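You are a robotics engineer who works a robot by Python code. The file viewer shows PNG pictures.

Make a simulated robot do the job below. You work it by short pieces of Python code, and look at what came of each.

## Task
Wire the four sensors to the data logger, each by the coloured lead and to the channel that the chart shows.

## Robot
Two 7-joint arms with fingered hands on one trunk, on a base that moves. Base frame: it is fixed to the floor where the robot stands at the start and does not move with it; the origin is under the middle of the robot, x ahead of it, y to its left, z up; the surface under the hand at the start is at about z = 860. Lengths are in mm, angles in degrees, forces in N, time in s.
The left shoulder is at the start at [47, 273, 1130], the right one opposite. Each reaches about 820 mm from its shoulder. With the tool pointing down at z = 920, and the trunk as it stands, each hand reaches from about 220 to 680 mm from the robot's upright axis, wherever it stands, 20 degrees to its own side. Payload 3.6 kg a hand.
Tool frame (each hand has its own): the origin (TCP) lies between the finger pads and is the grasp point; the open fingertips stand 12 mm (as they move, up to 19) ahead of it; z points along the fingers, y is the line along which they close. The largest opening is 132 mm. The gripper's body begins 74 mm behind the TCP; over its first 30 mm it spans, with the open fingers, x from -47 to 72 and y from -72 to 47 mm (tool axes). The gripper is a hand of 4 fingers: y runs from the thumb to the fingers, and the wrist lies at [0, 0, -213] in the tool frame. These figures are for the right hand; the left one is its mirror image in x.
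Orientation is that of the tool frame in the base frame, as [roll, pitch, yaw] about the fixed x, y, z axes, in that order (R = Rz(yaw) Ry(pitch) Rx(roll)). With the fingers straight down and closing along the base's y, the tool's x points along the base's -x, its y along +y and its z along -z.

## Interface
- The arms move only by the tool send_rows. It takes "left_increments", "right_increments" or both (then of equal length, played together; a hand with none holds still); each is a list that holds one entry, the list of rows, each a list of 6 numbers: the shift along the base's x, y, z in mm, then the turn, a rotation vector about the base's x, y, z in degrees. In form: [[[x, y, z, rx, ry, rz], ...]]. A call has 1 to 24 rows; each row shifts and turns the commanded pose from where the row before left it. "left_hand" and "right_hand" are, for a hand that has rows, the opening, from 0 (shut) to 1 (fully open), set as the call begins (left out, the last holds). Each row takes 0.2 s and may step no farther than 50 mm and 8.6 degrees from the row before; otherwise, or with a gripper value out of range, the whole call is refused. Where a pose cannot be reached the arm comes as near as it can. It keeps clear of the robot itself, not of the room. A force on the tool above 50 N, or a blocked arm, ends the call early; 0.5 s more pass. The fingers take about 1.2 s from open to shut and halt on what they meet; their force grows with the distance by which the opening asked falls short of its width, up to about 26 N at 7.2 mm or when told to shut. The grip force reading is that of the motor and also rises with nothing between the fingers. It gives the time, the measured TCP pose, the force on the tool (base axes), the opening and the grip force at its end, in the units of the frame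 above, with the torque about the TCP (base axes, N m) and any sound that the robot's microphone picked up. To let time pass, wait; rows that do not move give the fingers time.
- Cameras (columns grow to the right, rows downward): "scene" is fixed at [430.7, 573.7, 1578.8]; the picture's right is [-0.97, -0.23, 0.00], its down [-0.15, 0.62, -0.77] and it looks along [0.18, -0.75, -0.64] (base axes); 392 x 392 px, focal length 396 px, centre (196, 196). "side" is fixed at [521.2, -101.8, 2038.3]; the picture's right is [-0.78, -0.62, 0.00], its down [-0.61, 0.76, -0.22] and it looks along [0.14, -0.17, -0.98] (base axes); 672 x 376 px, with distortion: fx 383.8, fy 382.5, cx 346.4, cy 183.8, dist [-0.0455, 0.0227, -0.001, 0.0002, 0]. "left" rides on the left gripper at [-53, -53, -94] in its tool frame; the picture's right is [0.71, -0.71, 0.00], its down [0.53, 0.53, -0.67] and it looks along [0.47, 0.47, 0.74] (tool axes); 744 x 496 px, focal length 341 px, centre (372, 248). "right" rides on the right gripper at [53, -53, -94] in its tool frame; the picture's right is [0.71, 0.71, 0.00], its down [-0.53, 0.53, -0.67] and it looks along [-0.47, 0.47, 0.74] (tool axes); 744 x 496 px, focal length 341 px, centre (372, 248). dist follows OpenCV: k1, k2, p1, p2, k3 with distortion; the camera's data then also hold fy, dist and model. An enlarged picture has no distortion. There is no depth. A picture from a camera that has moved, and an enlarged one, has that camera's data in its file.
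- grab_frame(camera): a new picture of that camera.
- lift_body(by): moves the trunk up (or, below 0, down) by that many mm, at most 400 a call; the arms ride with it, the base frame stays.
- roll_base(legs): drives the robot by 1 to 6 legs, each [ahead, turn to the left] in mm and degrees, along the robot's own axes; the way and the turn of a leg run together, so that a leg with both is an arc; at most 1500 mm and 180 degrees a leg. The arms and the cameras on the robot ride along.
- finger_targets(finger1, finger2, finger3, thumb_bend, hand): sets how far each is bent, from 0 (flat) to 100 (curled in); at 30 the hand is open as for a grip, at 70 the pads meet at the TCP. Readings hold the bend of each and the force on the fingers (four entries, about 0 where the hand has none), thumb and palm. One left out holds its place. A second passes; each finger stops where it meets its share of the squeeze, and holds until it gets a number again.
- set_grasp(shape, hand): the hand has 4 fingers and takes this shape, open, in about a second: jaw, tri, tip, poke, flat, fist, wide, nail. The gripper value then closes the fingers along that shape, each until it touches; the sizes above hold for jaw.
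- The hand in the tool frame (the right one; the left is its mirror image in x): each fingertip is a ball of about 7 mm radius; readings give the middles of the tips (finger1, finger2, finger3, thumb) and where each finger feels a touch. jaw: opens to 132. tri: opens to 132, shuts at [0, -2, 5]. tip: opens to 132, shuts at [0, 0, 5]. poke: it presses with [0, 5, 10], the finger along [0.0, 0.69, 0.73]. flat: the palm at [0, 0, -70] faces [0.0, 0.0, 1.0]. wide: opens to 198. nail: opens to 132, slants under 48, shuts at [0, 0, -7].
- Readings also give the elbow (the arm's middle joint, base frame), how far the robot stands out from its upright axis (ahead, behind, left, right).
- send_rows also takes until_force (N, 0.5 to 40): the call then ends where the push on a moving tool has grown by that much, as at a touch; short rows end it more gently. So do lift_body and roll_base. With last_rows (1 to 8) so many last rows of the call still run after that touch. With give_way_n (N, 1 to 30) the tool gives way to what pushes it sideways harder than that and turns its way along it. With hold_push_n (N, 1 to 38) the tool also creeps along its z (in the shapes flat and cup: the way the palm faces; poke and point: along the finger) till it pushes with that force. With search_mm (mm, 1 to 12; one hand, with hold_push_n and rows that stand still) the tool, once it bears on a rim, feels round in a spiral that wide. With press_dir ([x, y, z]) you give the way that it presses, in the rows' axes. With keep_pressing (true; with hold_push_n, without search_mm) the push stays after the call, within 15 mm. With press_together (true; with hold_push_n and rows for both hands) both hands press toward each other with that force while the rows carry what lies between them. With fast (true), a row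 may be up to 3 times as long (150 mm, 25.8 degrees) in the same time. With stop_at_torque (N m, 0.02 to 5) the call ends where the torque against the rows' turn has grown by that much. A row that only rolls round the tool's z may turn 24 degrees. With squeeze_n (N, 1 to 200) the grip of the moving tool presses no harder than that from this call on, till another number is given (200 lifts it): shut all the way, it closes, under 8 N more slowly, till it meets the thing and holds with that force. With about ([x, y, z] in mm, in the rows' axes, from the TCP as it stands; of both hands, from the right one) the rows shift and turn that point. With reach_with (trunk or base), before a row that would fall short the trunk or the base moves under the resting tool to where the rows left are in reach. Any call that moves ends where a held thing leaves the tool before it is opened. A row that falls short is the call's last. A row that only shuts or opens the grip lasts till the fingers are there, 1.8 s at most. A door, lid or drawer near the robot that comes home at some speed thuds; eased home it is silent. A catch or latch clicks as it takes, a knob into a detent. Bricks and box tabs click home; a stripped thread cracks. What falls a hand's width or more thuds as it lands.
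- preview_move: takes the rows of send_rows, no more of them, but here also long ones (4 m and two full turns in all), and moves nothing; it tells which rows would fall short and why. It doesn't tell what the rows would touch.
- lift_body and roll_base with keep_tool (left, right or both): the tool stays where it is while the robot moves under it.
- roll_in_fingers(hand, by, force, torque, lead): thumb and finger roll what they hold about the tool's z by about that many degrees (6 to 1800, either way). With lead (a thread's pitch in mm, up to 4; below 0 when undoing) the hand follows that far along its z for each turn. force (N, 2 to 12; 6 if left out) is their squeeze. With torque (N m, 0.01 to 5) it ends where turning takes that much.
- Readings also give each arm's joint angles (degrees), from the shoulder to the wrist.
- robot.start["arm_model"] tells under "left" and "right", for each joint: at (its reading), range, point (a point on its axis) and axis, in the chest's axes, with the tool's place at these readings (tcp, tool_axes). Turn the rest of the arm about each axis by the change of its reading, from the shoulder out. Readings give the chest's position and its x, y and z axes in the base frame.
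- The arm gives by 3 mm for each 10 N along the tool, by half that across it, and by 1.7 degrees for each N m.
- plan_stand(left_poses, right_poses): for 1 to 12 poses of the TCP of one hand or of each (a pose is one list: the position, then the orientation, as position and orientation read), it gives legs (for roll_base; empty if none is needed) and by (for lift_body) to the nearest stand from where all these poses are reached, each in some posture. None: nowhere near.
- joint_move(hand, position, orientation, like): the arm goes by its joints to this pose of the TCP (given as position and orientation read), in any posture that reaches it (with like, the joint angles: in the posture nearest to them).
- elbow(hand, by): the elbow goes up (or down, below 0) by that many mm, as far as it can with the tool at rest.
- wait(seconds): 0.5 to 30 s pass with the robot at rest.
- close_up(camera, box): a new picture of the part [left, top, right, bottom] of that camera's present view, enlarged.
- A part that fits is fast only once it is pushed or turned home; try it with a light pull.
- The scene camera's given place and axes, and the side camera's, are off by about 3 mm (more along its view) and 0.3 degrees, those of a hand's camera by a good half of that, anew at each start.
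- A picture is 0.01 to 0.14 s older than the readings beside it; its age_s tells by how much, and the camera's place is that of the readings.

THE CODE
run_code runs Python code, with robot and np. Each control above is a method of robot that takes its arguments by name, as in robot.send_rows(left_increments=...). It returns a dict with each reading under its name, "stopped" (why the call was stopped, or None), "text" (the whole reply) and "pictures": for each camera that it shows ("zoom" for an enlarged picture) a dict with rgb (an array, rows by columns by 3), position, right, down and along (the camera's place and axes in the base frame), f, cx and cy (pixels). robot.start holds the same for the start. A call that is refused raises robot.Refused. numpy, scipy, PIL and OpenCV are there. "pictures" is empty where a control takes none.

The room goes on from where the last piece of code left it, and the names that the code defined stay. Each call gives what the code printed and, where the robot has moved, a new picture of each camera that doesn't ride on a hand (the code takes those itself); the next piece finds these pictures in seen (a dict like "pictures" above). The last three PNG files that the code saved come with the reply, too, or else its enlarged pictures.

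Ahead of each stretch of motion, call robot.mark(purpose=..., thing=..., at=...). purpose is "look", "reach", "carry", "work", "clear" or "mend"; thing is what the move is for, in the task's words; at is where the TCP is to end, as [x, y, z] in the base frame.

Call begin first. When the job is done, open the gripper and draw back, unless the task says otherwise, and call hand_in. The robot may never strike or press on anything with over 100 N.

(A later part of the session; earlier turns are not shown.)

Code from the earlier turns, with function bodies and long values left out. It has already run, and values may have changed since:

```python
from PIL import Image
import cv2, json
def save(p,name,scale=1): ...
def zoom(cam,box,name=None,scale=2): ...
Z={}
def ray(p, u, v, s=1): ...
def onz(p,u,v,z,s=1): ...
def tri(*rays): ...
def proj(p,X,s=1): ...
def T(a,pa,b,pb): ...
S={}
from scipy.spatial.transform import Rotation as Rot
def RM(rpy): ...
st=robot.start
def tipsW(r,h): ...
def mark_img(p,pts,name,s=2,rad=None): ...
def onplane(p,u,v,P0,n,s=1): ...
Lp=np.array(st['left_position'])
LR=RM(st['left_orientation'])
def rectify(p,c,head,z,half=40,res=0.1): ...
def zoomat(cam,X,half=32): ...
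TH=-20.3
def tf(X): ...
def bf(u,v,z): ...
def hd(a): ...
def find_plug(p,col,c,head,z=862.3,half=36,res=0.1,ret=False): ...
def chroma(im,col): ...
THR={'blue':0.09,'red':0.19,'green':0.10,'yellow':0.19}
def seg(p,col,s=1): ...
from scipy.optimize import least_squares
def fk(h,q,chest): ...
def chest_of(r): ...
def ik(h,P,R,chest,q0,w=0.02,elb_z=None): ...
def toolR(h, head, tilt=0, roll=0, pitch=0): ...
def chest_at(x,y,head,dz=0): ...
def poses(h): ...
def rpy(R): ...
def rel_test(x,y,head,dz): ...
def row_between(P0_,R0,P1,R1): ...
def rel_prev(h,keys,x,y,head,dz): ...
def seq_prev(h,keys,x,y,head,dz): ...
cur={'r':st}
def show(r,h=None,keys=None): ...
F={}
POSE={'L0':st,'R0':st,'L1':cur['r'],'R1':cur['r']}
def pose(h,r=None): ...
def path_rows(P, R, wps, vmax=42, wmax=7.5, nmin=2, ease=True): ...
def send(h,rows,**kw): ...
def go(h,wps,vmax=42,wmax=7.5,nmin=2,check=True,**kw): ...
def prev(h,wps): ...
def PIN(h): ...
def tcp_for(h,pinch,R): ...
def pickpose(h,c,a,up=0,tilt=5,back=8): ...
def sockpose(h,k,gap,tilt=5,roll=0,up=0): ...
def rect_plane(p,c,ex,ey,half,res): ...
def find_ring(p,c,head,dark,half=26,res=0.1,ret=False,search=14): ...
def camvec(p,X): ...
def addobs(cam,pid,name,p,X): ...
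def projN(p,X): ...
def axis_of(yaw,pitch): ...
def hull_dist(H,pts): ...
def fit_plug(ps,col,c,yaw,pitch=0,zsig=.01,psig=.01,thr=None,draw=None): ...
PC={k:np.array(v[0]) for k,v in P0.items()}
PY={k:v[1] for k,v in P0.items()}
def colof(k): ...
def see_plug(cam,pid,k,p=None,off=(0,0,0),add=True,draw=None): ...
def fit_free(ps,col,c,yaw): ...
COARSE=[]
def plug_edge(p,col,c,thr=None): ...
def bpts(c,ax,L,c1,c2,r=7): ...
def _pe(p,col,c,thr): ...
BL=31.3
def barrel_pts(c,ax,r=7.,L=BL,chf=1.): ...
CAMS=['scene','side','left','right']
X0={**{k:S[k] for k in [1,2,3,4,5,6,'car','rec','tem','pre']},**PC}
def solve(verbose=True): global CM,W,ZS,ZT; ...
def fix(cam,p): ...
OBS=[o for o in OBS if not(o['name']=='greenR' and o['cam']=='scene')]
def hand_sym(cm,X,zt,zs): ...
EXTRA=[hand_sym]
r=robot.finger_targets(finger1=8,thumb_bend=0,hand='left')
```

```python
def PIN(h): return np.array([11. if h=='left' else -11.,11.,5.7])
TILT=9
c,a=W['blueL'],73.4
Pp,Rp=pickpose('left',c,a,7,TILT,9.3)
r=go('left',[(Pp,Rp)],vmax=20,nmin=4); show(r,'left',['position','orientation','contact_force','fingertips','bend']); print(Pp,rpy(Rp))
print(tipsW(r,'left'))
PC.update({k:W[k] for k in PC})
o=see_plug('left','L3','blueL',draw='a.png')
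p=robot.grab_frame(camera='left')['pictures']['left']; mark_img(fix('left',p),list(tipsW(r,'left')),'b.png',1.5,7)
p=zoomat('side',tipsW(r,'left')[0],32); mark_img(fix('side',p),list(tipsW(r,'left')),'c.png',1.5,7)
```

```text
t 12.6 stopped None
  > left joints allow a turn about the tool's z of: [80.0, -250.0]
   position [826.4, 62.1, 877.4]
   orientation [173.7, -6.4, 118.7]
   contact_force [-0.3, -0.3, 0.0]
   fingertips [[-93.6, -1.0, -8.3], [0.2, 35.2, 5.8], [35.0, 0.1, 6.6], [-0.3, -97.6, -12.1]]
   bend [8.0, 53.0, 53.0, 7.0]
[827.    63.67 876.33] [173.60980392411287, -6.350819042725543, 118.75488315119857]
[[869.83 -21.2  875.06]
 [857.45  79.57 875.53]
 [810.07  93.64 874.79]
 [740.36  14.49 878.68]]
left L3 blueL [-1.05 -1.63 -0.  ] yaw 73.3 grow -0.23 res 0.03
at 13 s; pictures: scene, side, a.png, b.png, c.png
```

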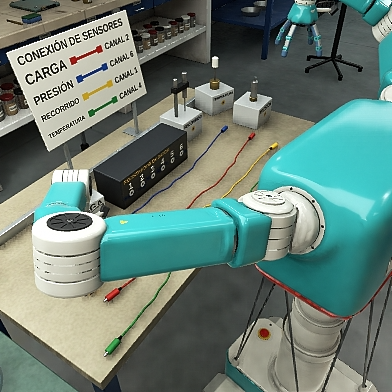

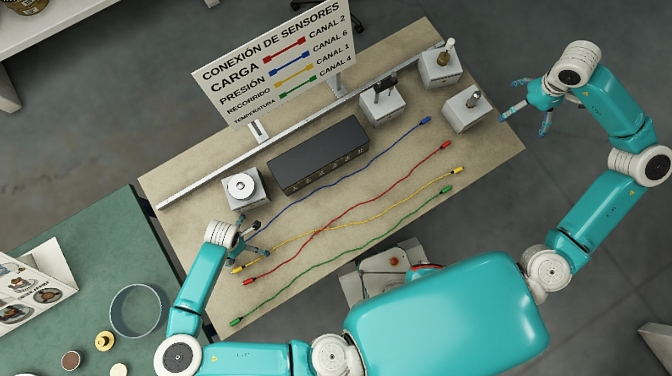

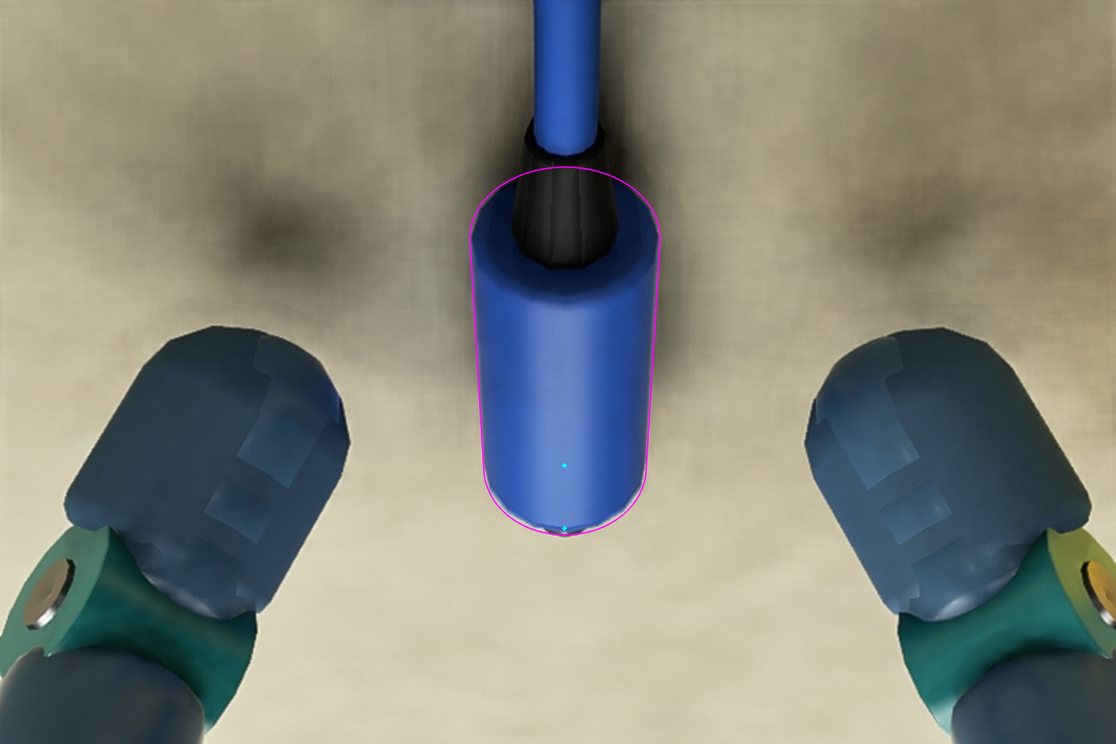

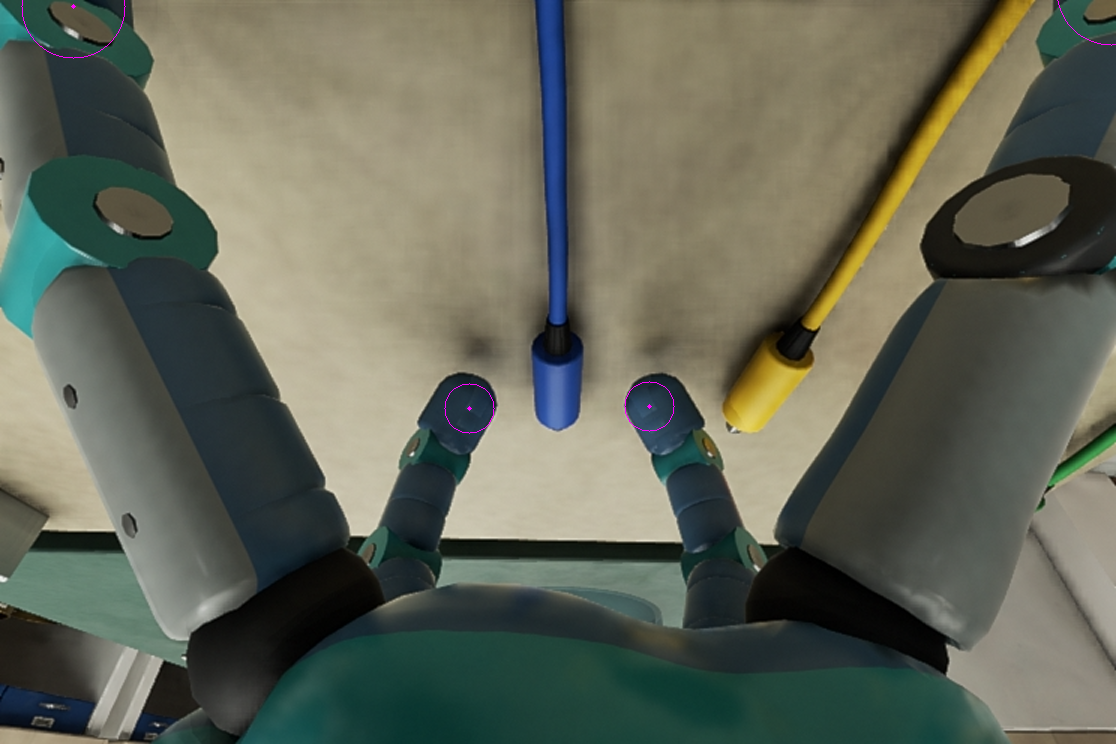

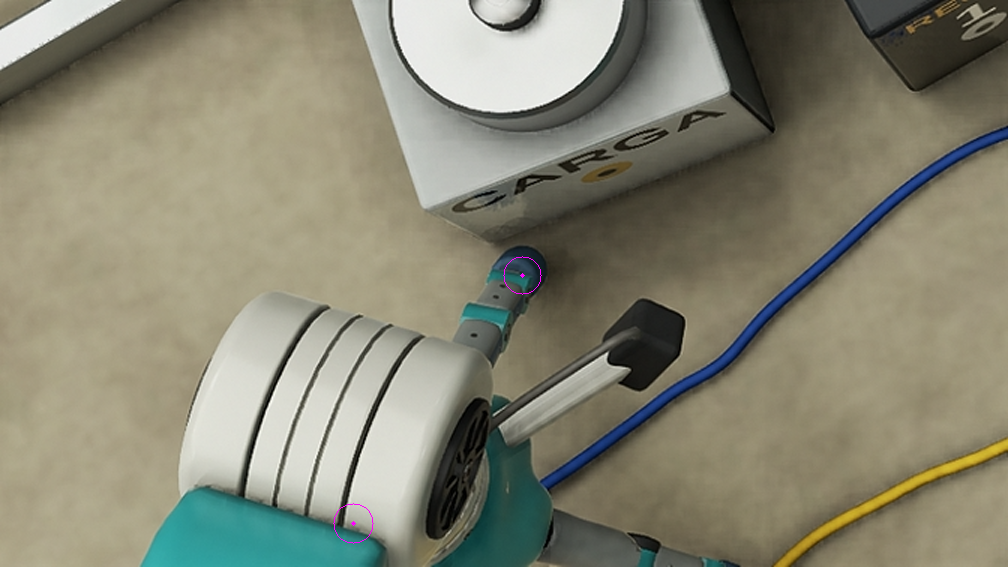

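```python
MOUNT={}
for h in('left','right'):
    p=st['pictures'][h]; P,R=pose(h,st); MOUNT[h]=(R.T@(p['position']-P),R.T@np.column_stack([p['right'],p['down'],p['along']]))
def tcp_from(h,p):
    R=np.column_stack([p['right'],p['down'],p['along']])@MOUNT[h][1].T; R=Rot.from_matrix(R).as_matrix()
    return p['position']-R@MOUNT[h][0],R
for pid in('L1','L2'):
    P,R=tcp_from('left',F[pid]); print(pid,P,np.array(rpy(R)),POSE[pid]['left_position'],POSE[pid]['left_orientation'])
p=robot.grab_frame(camera='left')['pictures']['left']; P,R=tcp_from('left',p); print(P,np.array(rpy(R)),cur['r']['left_position'])
for r_ in (POSE['L1'],POSE['L2'],cur['r']):
    print('fk-reading',fk('left',r_['left_joint angles'],chest_of(r_))[0]-r_['left_position'])
o=see_plug('left','L3','yellowL')
solve()
```

```text
L1 [ 592.86 -373.96 1237.95] [179.95  -0.   149.95] [593.1, -373.7, 1237.0] [-180.0, -0.2, 149.9]
L2 [824.48  61.42 928.65] [176.22  -3.42 118.46] [824.9, 61.6, 927.8] [176.5, -3.4, 118.5]
[825.77  61.63 876.85] [173.62  -6.29 118.68] [826.4, 62.1, 877.4]
fk-reading [-1.7   1.07  2.36]
fk-reading [-0.83 -2.33  1.2 ]
fk-reading [-1.13 -0.52  0.14]
left L3 yellowL [-0.43 -1.33  0.  ] yaw 67.4 grow 0.04 res 0.04
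scene [ 0.08  1.31 -1.91  0.05 -0.2   0.12] +- [1.12 1.76 1.97 0.07 0.07 0.08]
side [-1.01 -0.01 -1.88 -0.09 -0.19 -0.08] +- [2.11 2.23 1.85 0.11 0.1  0.08]
left [-0.84  0.06  0.02 -0.14 -0.03 -0.21] +- [1.02 1.19 1.48 0.15 0.14 0.15]
right [-1.52 -0.05  0.29  0.03 -0.02 -0.09] +- [1.32 1.18 1.33 0.1  0.12 0.09]
table 858.27 +- 1.51 sockets 898.09
1 [ 795.26 -188.49  898.09] +- [0.94 1.11 1.54]
2 [ 778.97 -231.7   898.14] +- [0.93 1.08 1.53]
3 [ 762.71 -274.86  898.05] +- [0.92 1.07 1.54]
4 [ 746.45 -317.78  898.09] +- [0.92 1.05 1.53]
5 [ 730.16 -360.99  898.07] +- [0.91 1.04 1.53]
6 [ 713.9  -404.    898.11] +- [0.94 1.07 1.54]
car [863.86 -67.43 898.1 ] +- [1.03 1.19 1.54]
rec [ 713.63 -555.31  898.07] +- [1.05 1.13 1.53]
tem [ 650.63 -765.25  898.09] +- [1.2  1.28 1.55]
pre [ 490.23 -711.71  898.13] +- [1.04 1.19 1.52]
yellowL [777.26 106.93 865.29] +- [0.94 1.3  1.51]
redL [729.93 112.27 865.24] +- [0.9  1.3  1.53]
greenL [682.56 223.93 865.29] +- [0.89 1.42 1.53]
blueR [ 620.46 -630.97  865.27] +- [1.06 1.16 1.53]
redR [ 520.63 -605.64  865.26] +- [0.98 1.13 1.52]
yellowR [ 441.63 -559.4   865.26] +- [0.93 1.12 1.51]
greenR [ 433.71 -484.54  865.27] +- [0.91 1.11 1.53]
blueL [834.61  88.5  865.3 ] +- [1.04 1.3  1.52]
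worst [(0.5, 'side', 'yellowR'), (0.6, 'L1', '3'), (0.8, 'scene', 'yellowL'), (0.8, 'side', 'yellowL'), (1.2, 'scene', 'yellowR')]
at 13 s; pictures: 242_zoom.png
```

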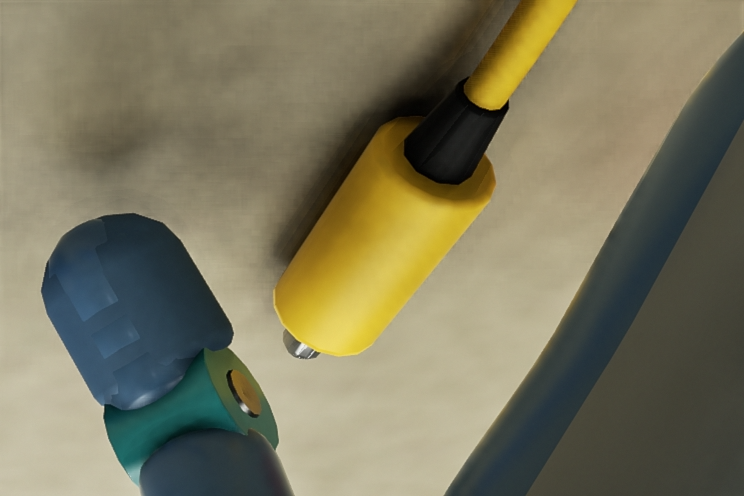

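```python
d=hd(73.4)*2.3+hd(-16.6)*0.8
rows=[[*(d*.6+[0,0,-3]),0,0,0],[*(d*.4+[0,0,-3]),0,0,0],[0,0,-1.5,0,0,0]]+[[0,0,-.8,0,0,0]]*8
rows=[[float(x) for x in r_] for r_ in rows]
r=send('left',rows,until_force=2); show(r,'left')
print(tipsW(r,'left'))
p=robot.grab_frame(camera='left')['pictures']['left']; print(tcp_from('left',p)[0])
o=see_plug('left','L4','blueL',draw='a.png')
```

```text
t 14.1 stopped stopped in row 5 (left hand): the force on the tool changed by as much as was asked; the commanded pose now lies on the row's line, as far along as the tool got
  > left joints allow a turn about the tool's z of: [80.0, -250.0]
  > stopped in row 5 (left hand): the force on the tool changed by as much as was asked; the commanded pose now lies on the row's line, as far along as the tool got
   position [826.4, 64.3, 869.2]
   orientation [173.8, -6.4, 118.5]
   contact_force [0.8, -0.3, 1.4]
   torque [0.01, 0.01, 0.01]
   opening 121.0
   grasp_force 0.0
   shape fingers
   bend [8.0, 53.0, 53.0, 7.0]
   finger forces [0.0, 0.0, 0.0, 0.0, 0.0, 0.1]
   fingertips [[-93.6, -1.0, -8.3], [0.6, 35.1, 4.2], [35.4, 0.5, 5.4], [-0.3, -97.6, -12.1]]
   joint angles [84.4, 90.7, -94.2, 110.9, -88.4, 75.8, -84.8]
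   elbow [677.8, 265.7, 1181.6]
[[869.56 -19.14 866.86]
 [857.16  81.73 868.88]
 [810.28  96.25 867.86]
 [740.2   16.97 870.65]]
[828.41  64.76 869.24]
left L4 blueL [-0.55 -1.61 -0.  ] yaw 73.3 grow -0.24 res 0.04
at 14 s; pictures: scene, side, a.png
```

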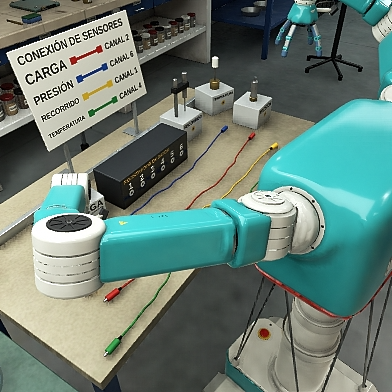

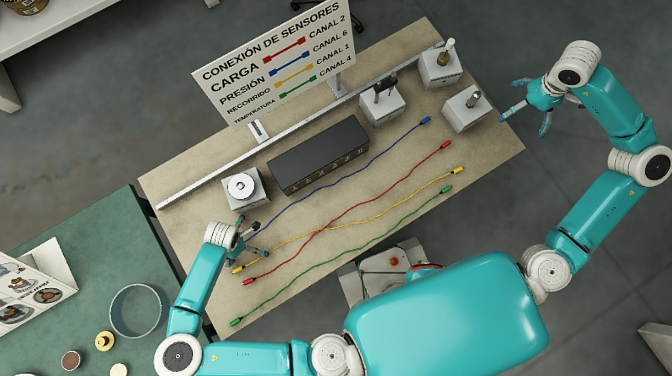

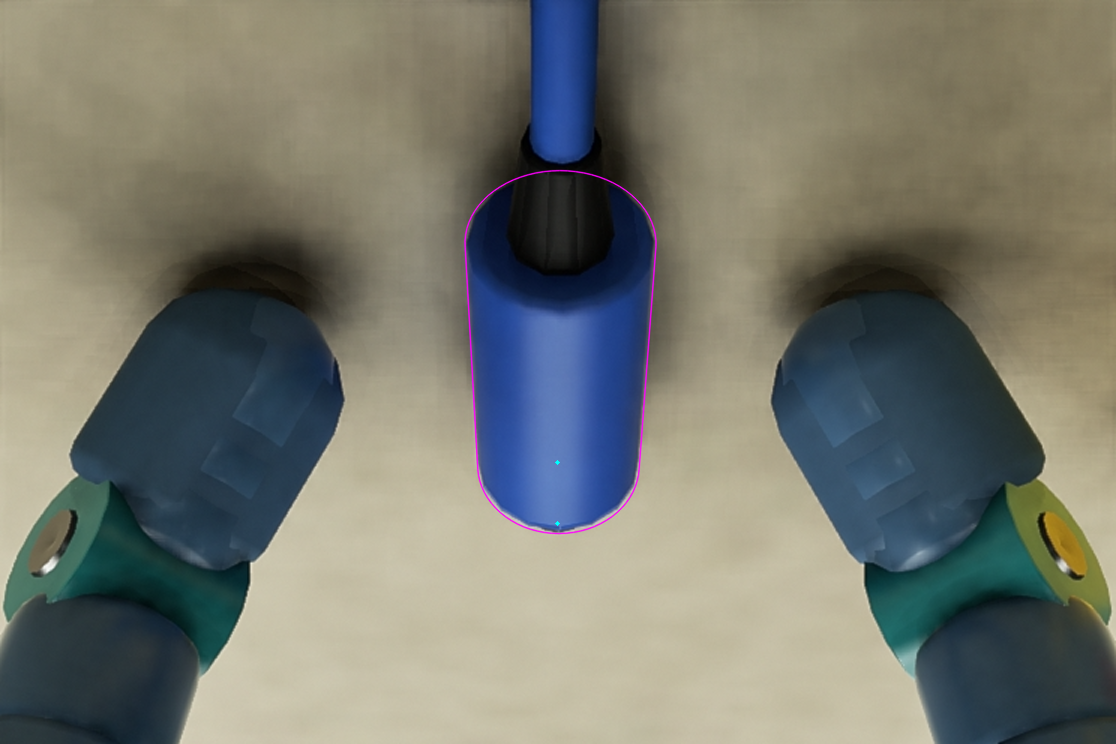

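```python
r=robot.finger_targets(finger2=65,finger3=65,hand='left'); show(r,'left')
print(tipsW(r,'left'))
p=zoom('left',[272,190,472,323]); save(p,'a.png',1.5); Z['grip1']=p; print(tcp_from('left',p)[0])
```

```text
t 15.5 stopped None
  > left_mean force: [-0.31, 1.86, 6.48]
  > left_touch: [-, [-3.9, 21.2, 15.9], [27.1, -3.8, 15.4], -]
  > right_mean force: [0.11, 0.2, 0.11]
   position [827.7, 65.5, 873.7]
   orientation [173.3, -6.7, 118.9]
   contact_force [-1.3, 2.3, 8.1]
   torque [0.15, -0.07, 0.05]
   opening 121.0
   grasp_force 4.6
   shape fingers
   bend [8.0, 60.0, 57.0, 6.0]
   finger forces [0.1, 6.3, 2.4, 0.0, 0.0, 0.0]
   fingertips [[-93.6, -1.0, -8.3], [0.0, 22.2, 8.2], [25.8, 0.2, 9.1], [-0.3, -97.6, -12.1]]
   joint angles [84.8, 90.8, -94.1, 110.9, -88.5, 76.8, -84.5]
   elbow [678.2, 267.1, 1182.4]
[[871.37 -17.66 870.85]
 [847.53  77.19 868.18]
 [815.91  89.46 867.76]
 [741.78  17.65 874.29]]
[827.67  67.32 873.6 ]
at 16 s; pictures: scene, side, a.png
```

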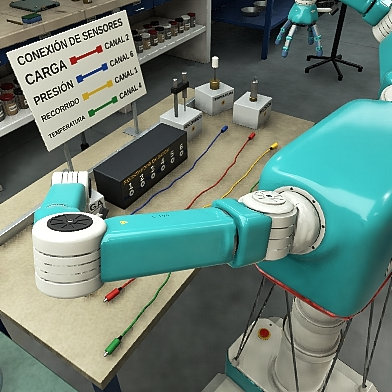

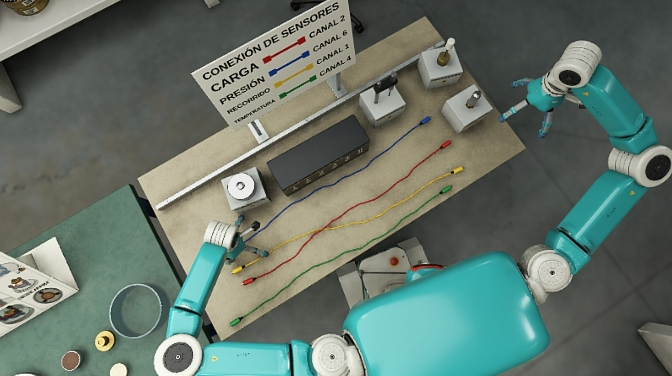

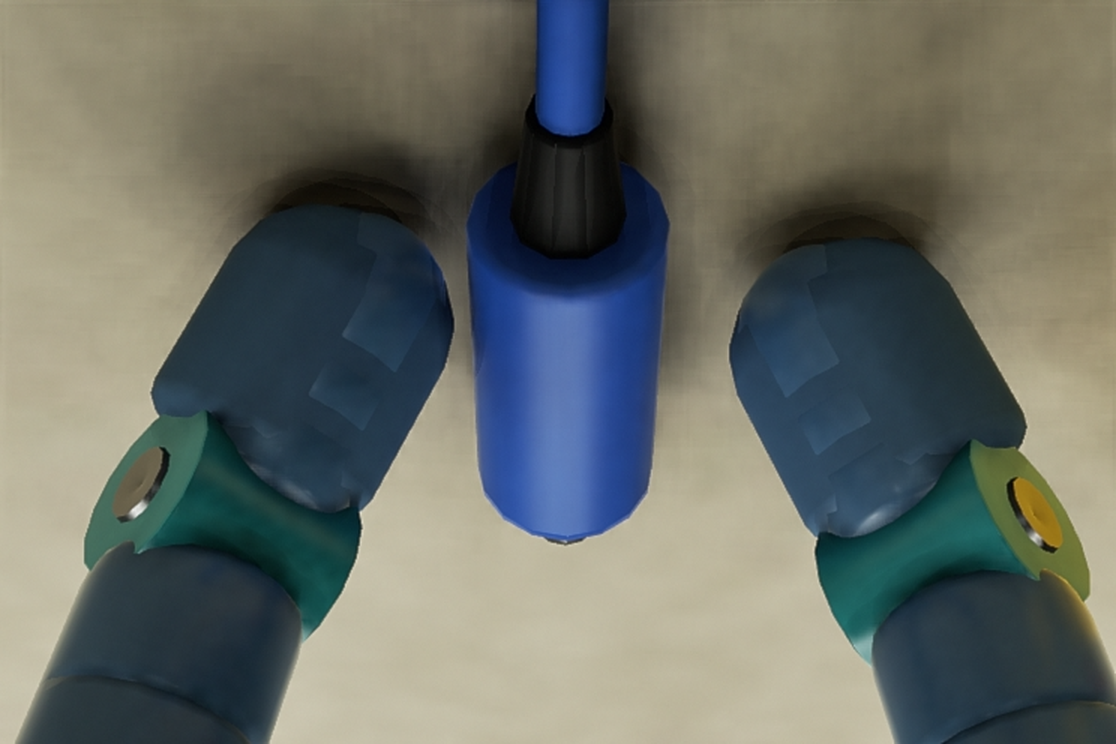

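```python
r=send('left',[[0,0,1.3,0,0,0],[0,0,1.2,0,0,0],[0,0,0,0,0,0],[0,0,0,0,0,0]]); show(r,'left')
print(tipsW(r,'left'))
p=zoom('left',[272,190,472,323]); save(p,'a.png',1.5); Z['grip1']=p; print(tcp_from('left',p)[0])
```

```text
t 16.8 stopped None
  > left_mean force: [-0.92, 0.23, 6.76]
  > left_touch: [-, [-4.2, 19.1, 17.1], [25.0, -3.9, 17.7], -]
  > right_mean force: [-0.03, 0.14, 0.03]
  > left joints allow a turn about the tool's z of: [80.0, -250.0]
   position [828.1, 66.6, 875.0]
   orientation [173.5, -6.7, 118.8]
   contact_force [0.1, 1.2, 8.3]
   torque [0.15, -0.04, 0.04]
   opening 121.0
   grasp_force 4.0
   shape fingers
   bend [8.0, 61.0, 57.0, 6.0]
   finger forces [0.0, 4.9, 3.3, 0.0, 0.0, 0.0]
   fingertips [[-93.6, -1.0, -8.3], [0.0, 17.6, 11.0], [24.2, 0.6, 10.0], [-0.3, -97.6, -12.1]]
   joint angles [84.9, 90.9, -93.9, 110.8, -88.2, 76.9, -84.9]
   elbow [677.2, 267.9, 1179.8]
[[871.65 -16.63 872.16]
 [844.01  76.54 866.12]
 [817.48  89.5  868.02]
 [742.12  18.86 875.93]]
[829.37  65.05 875.54]
at 17 s; pictures: scene, side, a.png
```

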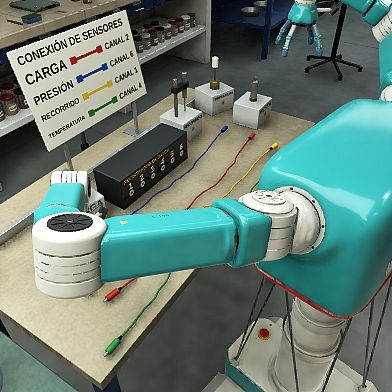

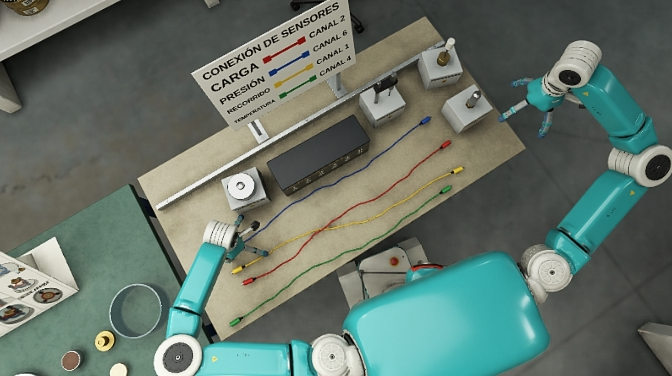

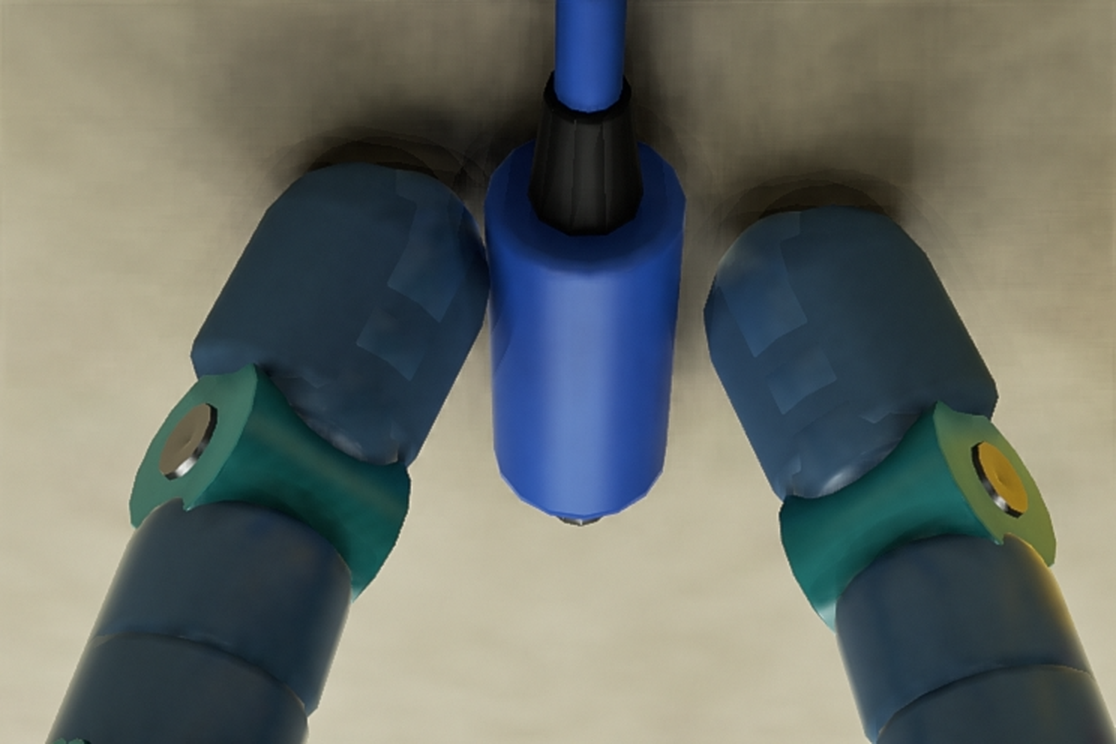

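```python
r=send('left',[[0,0,1.5,0,0,0],[0,0,1.0,0,0,0],[0,0,1.0,0,0,0],[0,0,0,0,0,0],[0,0,0,0,0,0]]); show(r,'left')
print(tipsW(r,'left'))
p=zoom('left',[272,190,472,323]); save(p,'a.png',1.5); Z['grip1']=p; print(tcp_from('left',p)[0])
```

```text
t 17.9 stopped stopped in row 3 (left hand): the held thing left the tool; the commanded pose is now the measured one
  > left_touch: [-, [4.0, 10.9, 9.7], [19.5, -1.4, 16.3], -]
  > left joints allow a turn about the tool's z of: [80.0, -250.0]
  > stopped in row 3 (left hand): the held thing left the tool; the commanded pose is now the measured one
   position [828.5, 64.9, 876.9]
   orientation [173.5, -6.7, 118.8]
   contact_force [-0.1, 0.3, 3.4]
   torque [0.07, 0.04, 0.01]
   opening 121.0
   grasp_force 3.9
   shape fingers
   bend [8.0, 63.0, 60.0, 6.0]
   finger forces [0.2, 2.2, 5.4, 0.0, 0.0, 0.1]
   fingertips [[-93.6, -1.0, -8.3], [0.0, 15.3, 11.1], [18.5, 0.1, 11.1], [-0.3, -97.6, -12.1]]
   joint angles [85.1, 90.8, -93.8, 110.7, -88.1, 77.2, -84.9]
   elbow [674.6, 265.4, 1181.4]
[[872.05 -18.33 874.06]
 [842.4   73.78 867.67]
 [820.22  82.78 868.12]
 [742.52  17.16 877.83]]
[828.39  65.66 876.17]
at 18 s; pictures: scene, side, a.png
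```

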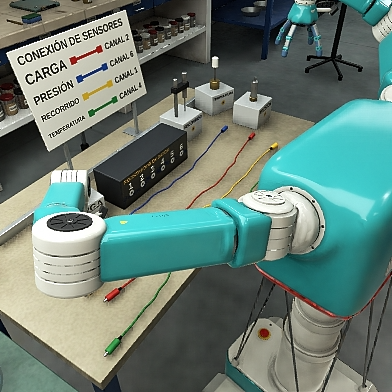

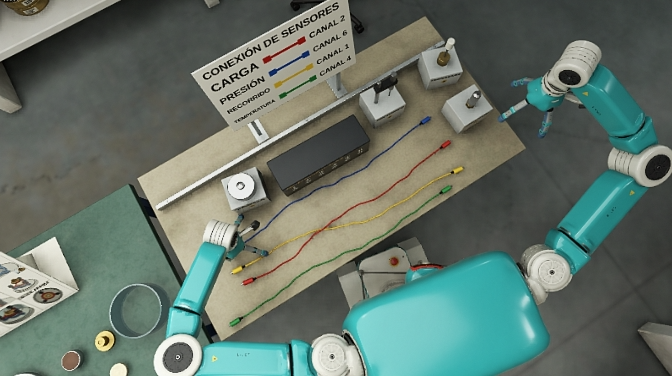

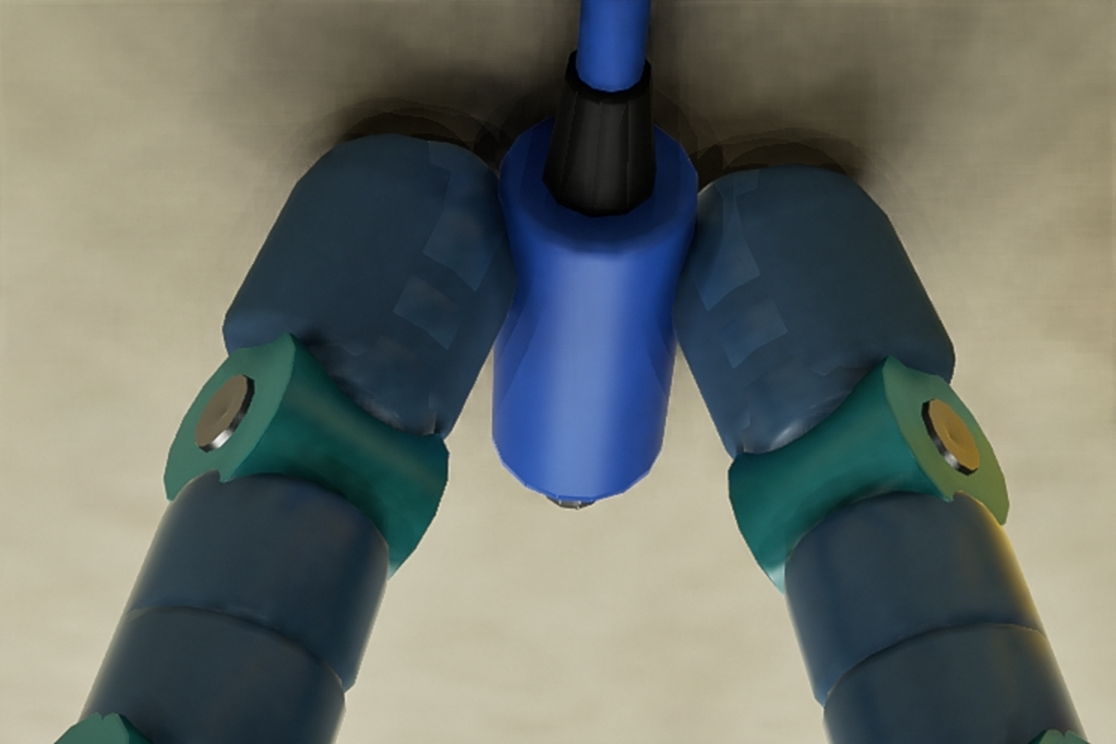

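```python
r=robot.finger_targets(finger2=73,finger3=73,hand='left'); show(r,'left')
print(tipsW(r,'left'))
p=zoom('left',[272,190,472,323]); save(p,'a.png',1.5); Z['grip1']=p; print(tcp_from('left',p)[0])
```

```text
t 18.9 stopped None
  > left_mean force: [-0.66, 0.33, 2.84]
  > left_touch: [-, [3.5, 11.3, 8.8], [16.8, -0.4, 14.7], -]
  > right_mean force: [0.01, 0.13, -0.21]
   position [828.3, 65.3, 876.5]
   orientation [173.6, -6.8, 118.8]
   contact_force [-0.4, 0.6, 3.7]
   torque [0.08, 0.06, 0.01]
   opening 121.0
   grasp_force 5.2
   shape fingers
   bend [8.0, 64.0, 60.0, 6.0]
   finger forces [0.0, 3.9, 7.2, 0.1, 0.0, 0.0]
   fingertips [[-93.6, -1.0, -8.3], [0.3, 14.0, 8.8], [18.5, 0.1, 11.1], [-0.3, -97.6, -12.1]]
   joint angles [85.0, 90.8, -93.8, 110.7, -88.0, 77.2, -85.0]
   elbow [677.4, 266.0, 1184.4]
[[871.86 -17.91 873.5 ]
 [840.8   73.48 869.4 ]
 [819.99  83.18 867.75]
 [742.33  17.54 877.6 ]]
[828.17  66.02 875.7 ]
at 19 s; pictures: scene, side, a.png
```

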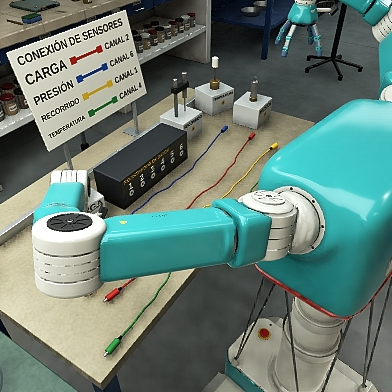

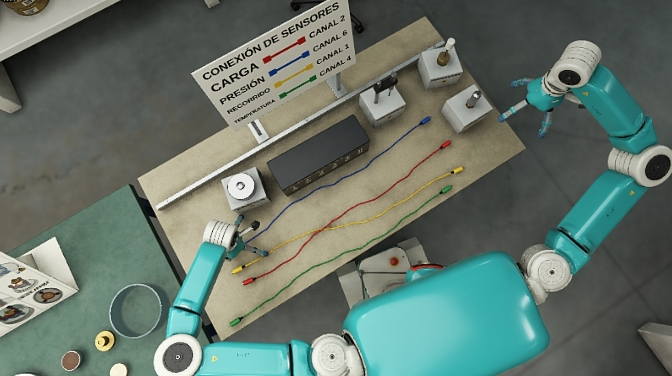

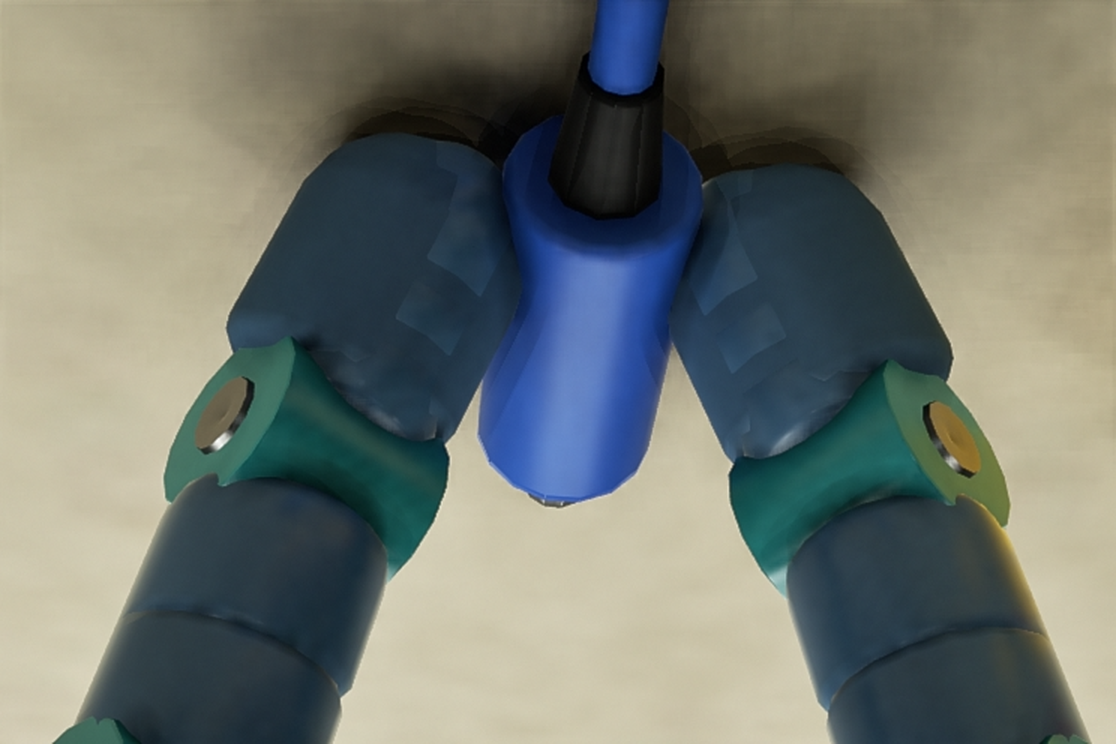

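```python
robot.mark(purpose='carry',thing='blue lead, left plug to channel 6',at=[float(x) for x in (W[6]-hd(-20.8)*37+[0,0,3])])
r=send('left',[[0,0,1.5,0,0,0],[0,0,2.5,0,0,0],[0,0,4,0,0,0],[0,0,4,0,0,0]]); show(r,'left')
print(tipsW(r,'left'))
p=zoom('left',[272,170,472,303]); save(p,'a.png',1.5); Z['grip1']=p; print(tcp_from('left',p)[0])
save(zoomat('scene',np.array(r['left_position']),32),'b.png',2)
```

```text
t 20.0 stopped None
  > left_touch: [-, [2.9, 12.5, 9.9], [13.6, 2.5, 11.2], -]
  > left joints allow a turn about the tool's z of: [80.0, -250.0]
   position [829.2, 65.2, 886.6]
   orientation [173.6, -6.6, 118.8]
   contact_force [-0.1, 0.7, 1.0]
   torque [0.0, -0.01, -0.02]
   opening 121.0
   grasp_force 4.2
   shape fingers
   bend [8.0, 63.0, 61.0, 6.0]
   finger forces [0.0, 4.4, 4.3, 0.0, 0.0, 0.0]
   fingertips [[-93.6, -1.0, -8.3], [0.0, 14.4, 10.9], [18.1, -0.5, 10.6], [-0.3, -97.6, -12.1]]
   joint angles [85.9, 91.6, -93.0, 110.9, -87.1, 78.5, -85.5]
   elbow [675.8, 268.6, 1185.2]
[[872.76 -18.02 883.92]
 [842.29  73.61 877.43]
 [820.55  82.35 878.16]
 [743.23  17.45 887.7 ]]
[828.1   65.32 887.17]
at 20 s; pictures: scene, side, a.png, b.png
```

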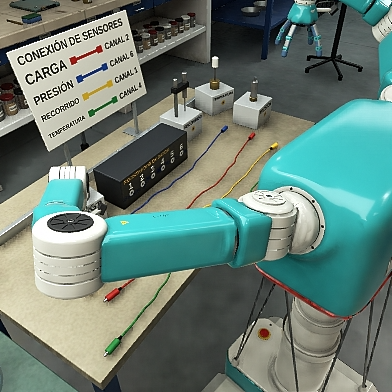

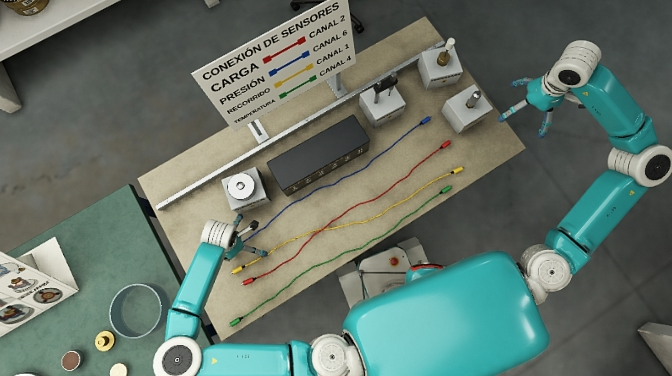

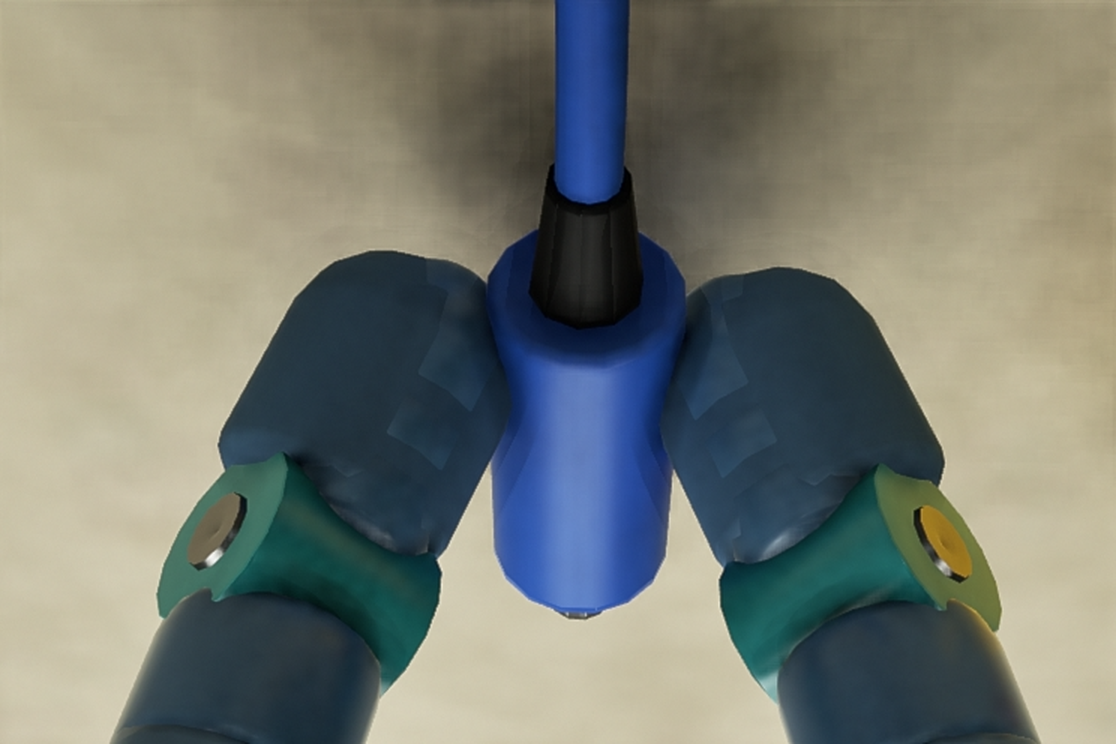

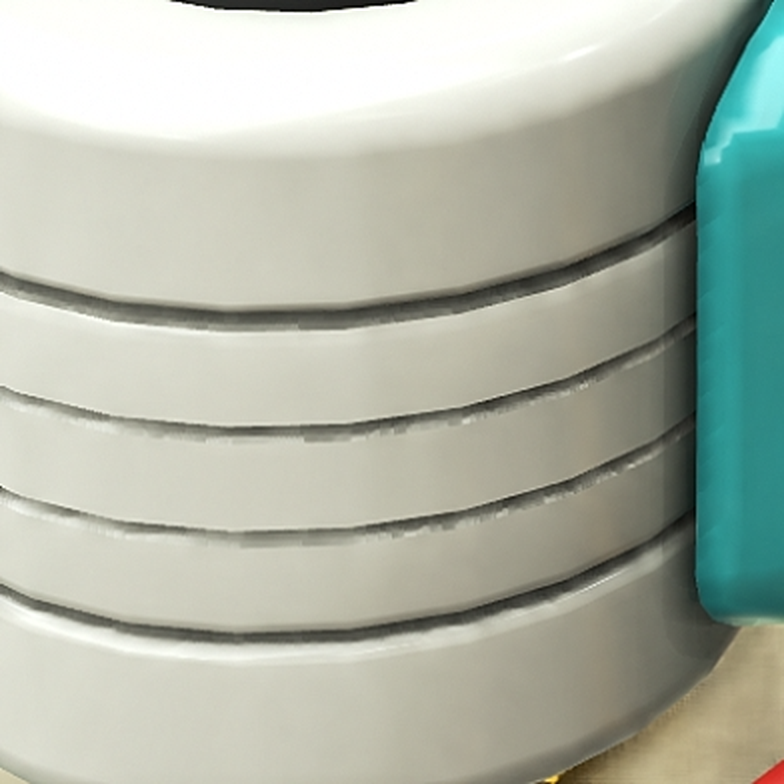

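```python
def chroma(im,col):
    f=np.asarray(im).astype(np.float32); R,G,B=f[...,0],f[...,1],f[...,2]; s=R+G+B+30
    return {'blue':(B-G)/s,'red':(R-G)/s,'green':(G-np.maximum(R,B))/s,'yellow':((R+G)/2-B)/s}[col]
THR['blue']=0.15; THR['green']=0.09
def PIN(h): return np.array([8.3 if h=='left' else -8.3,8.3,10.6])
def wp(h,u,v,z,head,tilt=None,roll=0):
    R=toolR(h,head+TH,TILT if tilt is None else tilt,roll); return tcp_for(h,bf(u,v,z),R),R
print(tf(W[6]))
r=go('left',[wp('left',738,330,945,86),wp('left',708,200,985,52),wp('left',715,0,965,12),wp('left',748,-131,910,-0.5)]); show(r,'left')
p=robot.grab_frame(camera='left')['pictures']['left']; save(p,'a.png',1.5)
p=zoom('left',[252,180,492,340]); save(p,'b.png',1.5); Z['pre6']=p
```

```text
[ 809.72 -131.23  898.11]
t 23.7 stopped None
  > left_touch: [-, [2.2, 12.4, 9.8], [14.4, 3.0, 10.4], -]
  > left joints allow a turn about the tool's z of: [40.0, -300.0]
   position [644.6, -378.5, 916.9]
   orientation [173.4, -5.8, 24.4]
   contact_force [0.9, 0.0, 0.0]
   torque [-0.01, 0.01, 0.02]
   opening 121.0
   grasp_force 4.1
   shape fingers
   bend [8.0, 63.0, 61.0, 6.0]
   finger forces [0.1, 4.2, 4.3, 0.1, 0.0, 0.0]
   fingertips [[-93.6, -1.0, -8.3], [0.0, 14.4, 10.9], [16.6, 0.3, 11.1], [-0.3, -97.6, -12.1]]
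   joint angles [100.8, 22.9, -82.4, 85.5, -89.1, 81.7, -132.8]
   elbow [693.6, -88.3, 1166.7]
at 24 s; pictures: scene, side, a.png, b.png
```

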